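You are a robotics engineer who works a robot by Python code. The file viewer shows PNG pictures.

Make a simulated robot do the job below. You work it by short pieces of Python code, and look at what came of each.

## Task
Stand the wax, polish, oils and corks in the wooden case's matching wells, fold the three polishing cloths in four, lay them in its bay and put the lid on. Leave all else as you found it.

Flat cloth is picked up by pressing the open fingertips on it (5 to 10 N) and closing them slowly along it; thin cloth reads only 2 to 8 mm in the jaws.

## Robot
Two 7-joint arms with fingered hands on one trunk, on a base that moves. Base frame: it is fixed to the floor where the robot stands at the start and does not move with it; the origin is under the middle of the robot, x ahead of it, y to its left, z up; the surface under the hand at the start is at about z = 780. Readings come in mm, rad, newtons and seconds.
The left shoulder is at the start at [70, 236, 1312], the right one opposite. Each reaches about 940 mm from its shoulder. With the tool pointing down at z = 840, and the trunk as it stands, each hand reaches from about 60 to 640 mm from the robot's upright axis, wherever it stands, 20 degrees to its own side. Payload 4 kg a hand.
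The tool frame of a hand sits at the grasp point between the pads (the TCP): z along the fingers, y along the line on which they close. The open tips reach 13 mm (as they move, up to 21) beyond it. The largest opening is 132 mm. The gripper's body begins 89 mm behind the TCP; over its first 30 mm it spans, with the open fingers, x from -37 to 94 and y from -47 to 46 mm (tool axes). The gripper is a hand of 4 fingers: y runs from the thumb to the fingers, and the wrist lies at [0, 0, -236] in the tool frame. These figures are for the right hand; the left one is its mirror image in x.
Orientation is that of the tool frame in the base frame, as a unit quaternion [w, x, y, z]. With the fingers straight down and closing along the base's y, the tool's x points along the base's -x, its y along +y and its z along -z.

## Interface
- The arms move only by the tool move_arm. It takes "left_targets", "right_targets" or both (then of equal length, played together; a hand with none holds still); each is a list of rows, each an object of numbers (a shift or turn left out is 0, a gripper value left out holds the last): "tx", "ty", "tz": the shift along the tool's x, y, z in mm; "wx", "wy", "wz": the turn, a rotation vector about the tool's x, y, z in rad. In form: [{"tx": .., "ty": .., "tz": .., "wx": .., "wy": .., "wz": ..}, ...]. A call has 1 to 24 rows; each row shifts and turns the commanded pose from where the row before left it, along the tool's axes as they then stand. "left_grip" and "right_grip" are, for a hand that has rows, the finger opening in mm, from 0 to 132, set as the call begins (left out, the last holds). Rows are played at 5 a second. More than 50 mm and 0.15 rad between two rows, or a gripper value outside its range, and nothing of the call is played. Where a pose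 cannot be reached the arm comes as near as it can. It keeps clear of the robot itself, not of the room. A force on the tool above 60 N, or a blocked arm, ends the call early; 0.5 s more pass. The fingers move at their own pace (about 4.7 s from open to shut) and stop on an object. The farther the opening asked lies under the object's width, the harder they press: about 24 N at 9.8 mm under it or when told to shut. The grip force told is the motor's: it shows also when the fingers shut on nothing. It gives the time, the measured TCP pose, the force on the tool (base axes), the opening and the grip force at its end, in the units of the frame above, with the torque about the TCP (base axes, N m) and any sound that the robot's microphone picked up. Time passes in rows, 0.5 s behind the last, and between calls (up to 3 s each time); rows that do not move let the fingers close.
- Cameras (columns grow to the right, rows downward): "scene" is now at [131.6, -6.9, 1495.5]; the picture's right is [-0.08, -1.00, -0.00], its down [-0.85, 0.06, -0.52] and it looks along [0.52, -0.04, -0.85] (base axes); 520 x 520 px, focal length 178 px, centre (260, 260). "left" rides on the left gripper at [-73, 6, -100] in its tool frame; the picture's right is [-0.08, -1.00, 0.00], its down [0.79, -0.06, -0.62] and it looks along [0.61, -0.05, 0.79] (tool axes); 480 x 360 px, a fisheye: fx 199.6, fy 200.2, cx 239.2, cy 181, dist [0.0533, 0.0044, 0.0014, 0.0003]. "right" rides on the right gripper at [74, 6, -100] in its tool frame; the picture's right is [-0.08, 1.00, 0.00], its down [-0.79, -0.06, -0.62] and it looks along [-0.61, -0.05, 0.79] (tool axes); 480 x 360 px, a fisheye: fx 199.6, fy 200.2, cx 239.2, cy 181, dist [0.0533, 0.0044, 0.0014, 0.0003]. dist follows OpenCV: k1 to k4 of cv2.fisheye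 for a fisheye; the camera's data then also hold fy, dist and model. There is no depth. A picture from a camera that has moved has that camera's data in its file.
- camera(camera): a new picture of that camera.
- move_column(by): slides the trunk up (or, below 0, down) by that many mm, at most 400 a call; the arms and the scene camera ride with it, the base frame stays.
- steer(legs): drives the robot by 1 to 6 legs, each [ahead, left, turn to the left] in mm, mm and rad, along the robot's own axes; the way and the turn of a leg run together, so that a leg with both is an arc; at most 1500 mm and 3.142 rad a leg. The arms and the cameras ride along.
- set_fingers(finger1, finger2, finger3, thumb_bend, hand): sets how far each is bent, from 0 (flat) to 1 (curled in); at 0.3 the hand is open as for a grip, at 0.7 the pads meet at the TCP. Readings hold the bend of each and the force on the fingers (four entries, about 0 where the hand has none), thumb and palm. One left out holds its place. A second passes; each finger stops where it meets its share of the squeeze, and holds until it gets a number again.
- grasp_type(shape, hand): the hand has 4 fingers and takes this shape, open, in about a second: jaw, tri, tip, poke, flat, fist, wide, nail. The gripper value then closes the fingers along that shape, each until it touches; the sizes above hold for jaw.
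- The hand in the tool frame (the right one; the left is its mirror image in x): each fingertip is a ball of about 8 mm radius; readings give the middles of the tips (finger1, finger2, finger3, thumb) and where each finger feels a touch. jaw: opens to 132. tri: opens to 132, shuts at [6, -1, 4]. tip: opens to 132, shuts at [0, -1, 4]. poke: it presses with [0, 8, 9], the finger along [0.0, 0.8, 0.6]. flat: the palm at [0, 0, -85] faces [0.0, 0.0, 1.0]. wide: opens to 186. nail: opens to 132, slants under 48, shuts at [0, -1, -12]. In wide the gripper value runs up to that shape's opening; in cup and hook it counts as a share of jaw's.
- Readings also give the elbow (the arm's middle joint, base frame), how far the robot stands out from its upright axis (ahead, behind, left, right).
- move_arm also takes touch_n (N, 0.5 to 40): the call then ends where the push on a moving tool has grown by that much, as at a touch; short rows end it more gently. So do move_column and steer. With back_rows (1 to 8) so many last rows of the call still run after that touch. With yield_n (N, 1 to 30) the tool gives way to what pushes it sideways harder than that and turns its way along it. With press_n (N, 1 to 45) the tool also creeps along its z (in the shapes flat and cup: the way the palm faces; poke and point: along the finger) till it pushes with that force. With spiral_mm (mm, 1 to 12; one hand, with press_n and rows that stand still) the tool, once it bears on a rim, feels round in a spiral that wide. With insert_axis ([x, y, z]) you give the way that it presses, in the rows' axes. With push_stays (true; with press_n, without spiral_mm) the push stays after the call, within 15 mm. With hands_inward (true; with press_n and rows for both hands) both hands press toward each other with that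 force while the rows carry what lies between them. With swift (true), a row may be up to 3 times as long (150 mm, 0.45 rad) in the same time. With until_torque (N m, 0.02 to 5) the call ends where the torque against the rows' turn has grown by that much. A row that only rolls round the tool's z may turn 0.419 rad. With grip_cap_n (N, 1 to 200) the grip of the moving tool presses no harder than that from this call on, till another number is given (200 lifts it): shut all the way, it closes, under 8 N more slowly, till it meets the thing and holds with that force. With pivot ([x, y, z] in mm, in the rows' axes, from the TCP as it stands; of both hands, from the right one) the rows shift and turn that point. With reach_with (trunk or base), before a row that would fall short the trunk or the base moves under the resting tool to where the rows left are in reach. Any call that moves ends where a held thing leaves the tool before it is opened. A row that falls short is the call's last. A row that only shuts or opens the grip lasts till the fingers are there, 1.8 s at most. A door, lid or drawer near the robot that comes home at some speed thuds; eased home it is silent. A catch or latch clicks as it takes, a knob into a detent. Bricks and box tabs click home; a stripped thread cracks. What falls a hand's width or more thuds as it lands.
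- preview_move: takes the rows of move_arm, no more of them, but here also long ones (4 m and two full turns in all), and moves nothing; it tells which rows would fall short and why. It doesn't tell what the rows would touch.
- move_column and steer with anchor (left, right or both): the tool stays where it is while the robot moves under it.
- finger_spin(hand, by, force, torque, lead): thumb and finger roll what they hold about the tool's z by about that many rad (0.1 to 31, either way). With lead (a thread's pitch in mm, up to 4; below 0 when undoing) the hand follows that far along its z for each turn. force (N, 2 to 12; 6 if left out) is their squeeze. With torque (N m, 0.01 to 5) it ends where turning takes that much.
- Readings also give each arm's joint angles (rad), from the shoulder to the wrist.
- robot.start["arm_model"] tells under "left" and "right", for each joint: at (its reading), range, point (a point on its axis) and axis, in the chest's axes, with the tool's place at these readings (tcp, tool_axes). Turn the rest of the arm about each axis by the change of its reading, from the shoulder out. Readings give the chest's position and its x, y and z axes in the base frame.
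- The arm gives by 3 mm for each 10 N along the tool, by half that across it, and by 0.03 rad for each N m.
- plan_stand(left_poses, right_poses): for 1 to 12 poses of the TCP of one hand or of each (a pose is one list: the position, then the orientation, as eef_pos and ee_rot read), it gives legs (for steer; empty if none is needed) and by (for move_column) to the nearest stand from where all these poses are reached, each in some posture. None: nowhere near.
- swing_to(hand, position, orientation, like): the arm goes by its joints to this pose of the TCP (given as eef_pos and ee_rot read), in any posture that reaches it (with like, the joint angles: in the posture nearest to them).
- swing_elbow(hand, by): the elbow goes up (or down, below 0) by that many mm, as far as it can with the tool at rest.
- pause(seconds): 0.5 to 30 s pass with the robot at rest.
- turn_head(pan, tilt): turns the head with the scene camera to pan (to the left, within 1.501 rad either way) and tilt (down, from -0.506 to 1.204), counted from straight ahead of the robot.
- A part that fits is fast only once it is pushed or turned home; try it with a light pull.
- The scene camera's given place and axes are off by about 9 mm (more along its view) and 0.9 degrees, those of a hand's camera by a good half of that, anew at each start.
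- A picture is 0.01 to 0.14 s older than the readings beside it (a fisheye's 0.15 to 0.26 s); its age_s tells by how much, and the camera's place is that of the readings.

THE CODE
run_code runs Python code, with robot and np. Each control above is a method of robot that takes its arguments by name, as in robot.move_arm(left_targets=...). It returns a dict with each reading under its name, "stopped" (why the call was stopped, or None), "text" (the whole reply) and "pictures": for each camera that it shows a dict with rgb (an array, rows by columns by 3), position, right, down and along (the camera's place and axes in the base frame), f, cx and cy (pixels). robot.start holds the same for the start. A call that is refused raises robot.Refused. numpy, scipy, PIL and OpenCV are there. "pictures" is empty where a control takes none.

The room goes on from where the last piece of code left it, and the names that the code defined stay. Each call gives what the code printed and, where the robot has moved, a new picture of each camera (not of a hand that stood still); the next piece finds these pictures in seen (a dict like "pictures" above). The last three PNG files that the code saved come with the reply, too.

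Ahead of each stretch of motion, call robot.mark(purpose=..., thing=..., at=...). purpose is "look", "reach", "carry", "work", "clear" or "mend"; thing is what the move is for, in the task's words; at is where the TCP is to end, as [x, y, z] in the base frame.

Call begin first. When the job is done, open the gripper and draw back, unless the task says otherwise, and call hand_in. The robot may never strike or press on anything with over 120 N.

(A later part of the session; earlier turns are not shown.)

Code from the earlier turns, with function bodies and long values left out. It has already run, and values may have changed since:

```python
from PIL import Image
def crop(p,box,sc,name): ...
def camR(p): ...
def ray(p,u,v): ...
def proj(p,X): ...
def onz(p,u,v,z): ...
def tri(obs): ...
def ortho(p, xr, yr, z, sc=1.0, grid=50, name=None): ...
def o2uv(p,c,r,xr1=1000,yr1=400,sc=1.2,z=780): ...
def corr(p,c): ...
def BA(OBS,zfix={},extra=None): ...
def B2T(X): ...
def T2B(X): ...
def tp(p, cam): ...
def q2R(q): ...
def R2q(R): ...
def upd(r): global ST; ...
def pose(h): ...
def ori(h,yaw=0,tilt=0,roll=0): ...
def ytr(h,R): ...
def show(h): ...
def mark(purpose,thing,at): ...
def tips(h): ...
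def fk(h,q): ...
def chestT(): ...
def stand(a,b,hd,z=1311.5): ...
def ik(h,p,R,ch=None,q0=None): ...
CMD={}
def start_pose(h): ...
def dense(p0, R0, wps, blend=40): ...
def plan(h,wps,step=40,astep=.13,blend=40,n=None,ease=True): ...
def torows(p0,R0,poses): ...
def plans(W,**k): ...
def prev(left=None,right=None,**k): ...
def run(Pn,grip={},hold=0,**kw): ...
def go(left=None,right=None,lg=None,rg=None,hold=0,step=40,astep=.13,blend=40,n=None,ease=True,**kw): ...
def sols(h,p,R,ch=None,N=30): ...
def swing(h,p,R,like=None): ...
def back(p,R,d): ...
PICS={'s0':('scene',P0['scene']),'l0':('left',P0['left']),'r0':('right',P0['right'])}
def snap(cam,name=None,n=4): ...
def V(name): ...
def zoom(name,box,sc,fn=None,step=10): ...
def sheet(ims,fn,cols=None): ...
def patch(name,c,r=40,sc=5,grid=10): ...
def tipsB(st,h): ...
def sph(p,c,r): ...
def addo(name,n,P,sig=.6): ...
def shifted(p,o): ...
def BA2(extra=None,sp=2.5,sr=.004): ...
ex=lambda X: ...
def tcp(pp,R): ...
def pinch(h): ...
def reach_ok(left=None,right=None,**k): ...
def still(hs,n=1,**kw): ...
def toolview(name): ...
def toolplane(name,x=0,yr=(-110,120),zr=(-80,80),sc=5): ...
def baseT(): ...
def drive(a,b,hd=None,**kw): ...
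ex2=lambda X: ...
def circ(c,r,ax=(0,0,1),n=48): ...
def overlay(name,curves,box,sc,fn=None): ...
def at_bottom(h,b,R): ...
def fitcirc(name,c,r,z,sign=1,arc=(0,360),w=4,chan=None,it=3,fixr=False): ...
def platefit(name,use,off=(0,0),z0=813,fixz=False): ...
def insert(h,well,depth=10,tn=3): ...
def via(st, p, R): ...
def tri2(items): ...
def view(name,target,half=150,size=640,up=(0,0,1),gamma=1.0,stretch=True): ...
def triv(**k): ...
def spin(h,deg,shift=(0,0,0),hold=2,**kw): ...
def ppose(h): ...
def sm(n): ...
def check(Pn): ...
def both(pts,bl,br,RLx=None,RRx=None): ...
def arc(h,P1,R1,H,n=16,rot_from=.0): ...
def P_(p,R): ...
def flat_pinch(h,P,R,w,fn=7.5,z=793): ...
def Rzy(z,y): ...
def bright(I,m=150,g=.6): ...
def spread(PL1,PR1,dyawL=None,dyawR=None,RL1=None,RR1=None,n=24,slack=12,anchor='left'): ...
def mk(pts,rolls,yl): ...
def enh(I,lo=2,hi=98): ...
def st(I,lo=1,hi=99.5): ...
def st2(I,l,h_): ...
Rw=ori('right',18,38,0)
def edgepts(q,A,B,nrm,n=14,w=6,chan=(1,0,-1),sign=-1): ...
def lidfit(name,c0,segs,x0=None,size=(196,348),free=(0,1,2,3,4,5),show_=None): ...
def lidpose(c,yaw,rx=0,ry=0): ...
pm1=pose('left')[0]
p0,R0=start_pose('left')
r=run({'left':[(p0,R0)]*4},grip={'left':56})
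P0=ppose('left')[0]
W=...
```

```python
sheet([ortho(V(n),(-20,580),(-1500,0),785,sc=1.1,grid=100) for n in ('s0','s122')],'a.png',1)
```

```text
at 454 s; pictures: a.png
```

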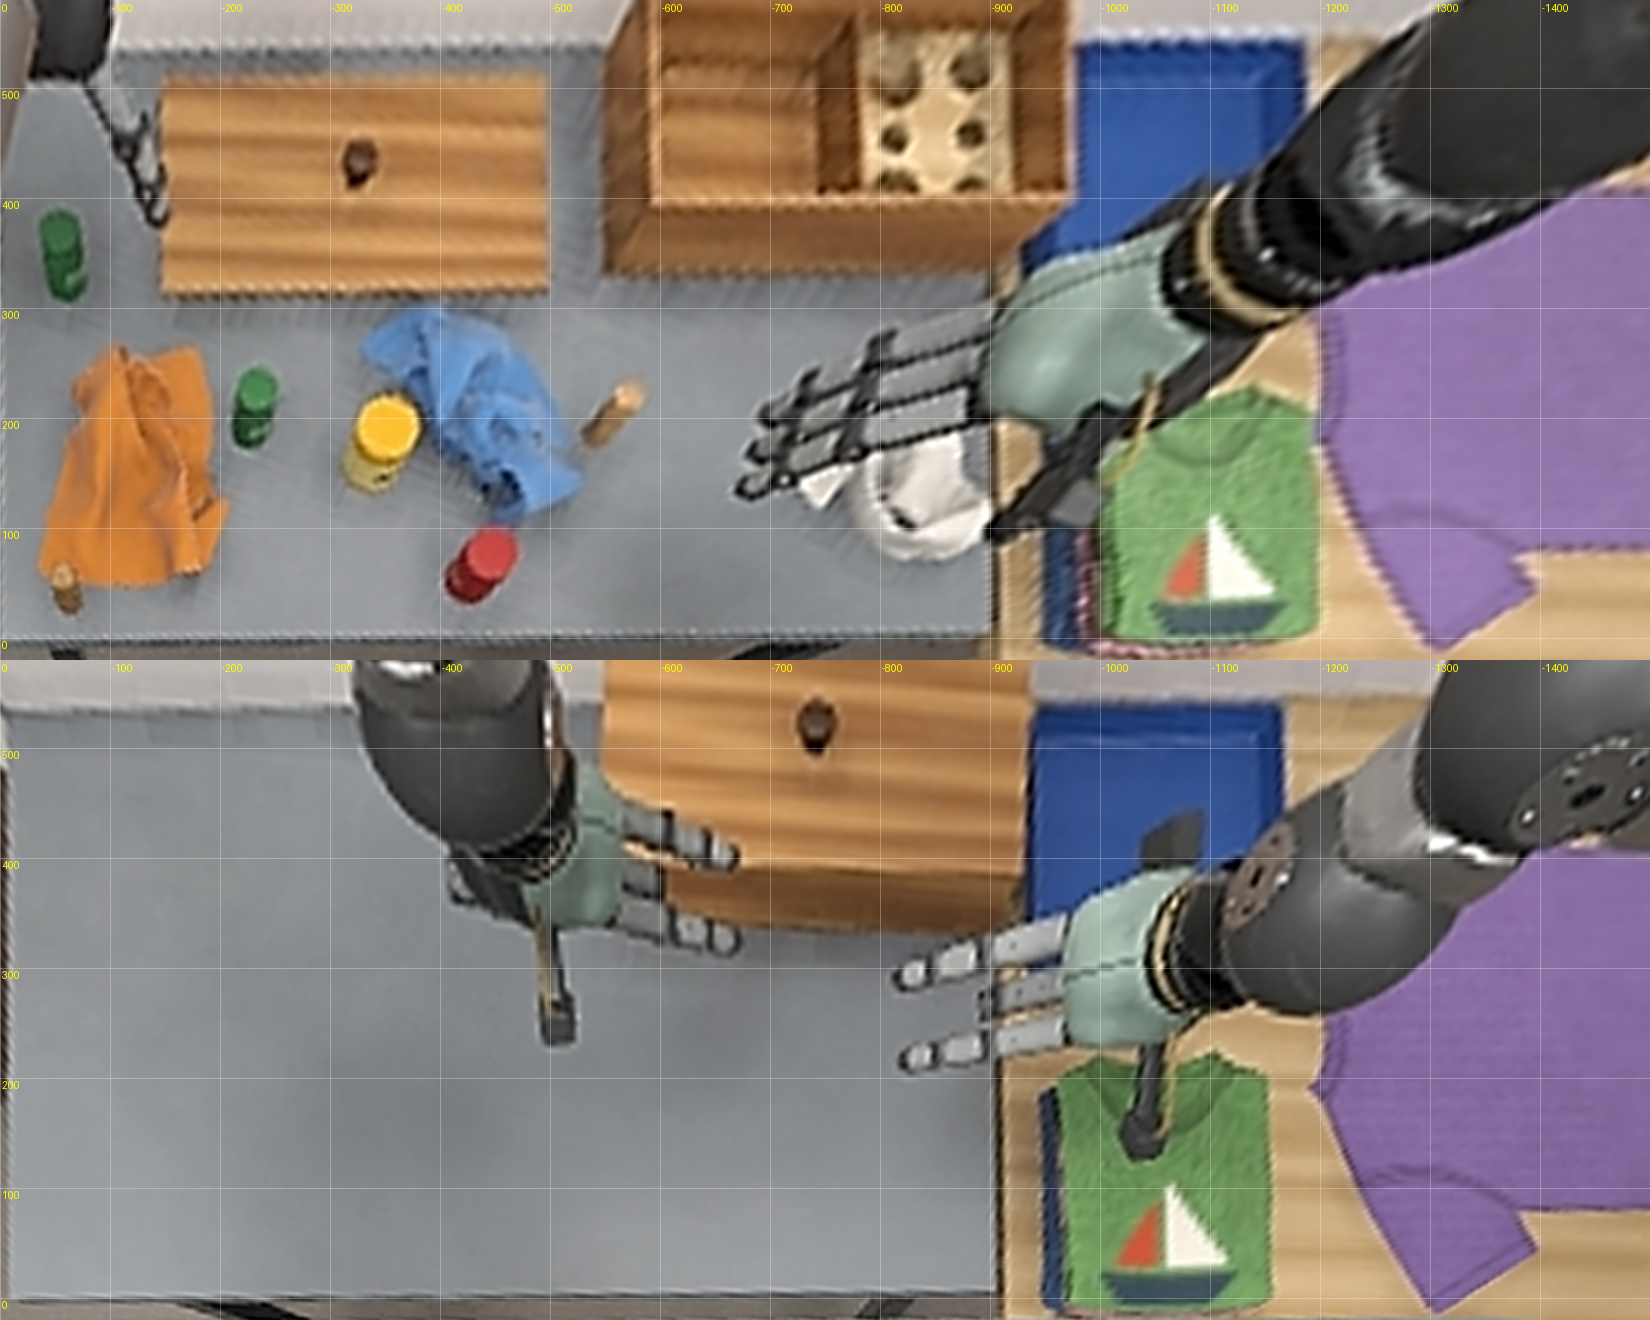

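Request:
hand_in()

```text
Handed in.
```

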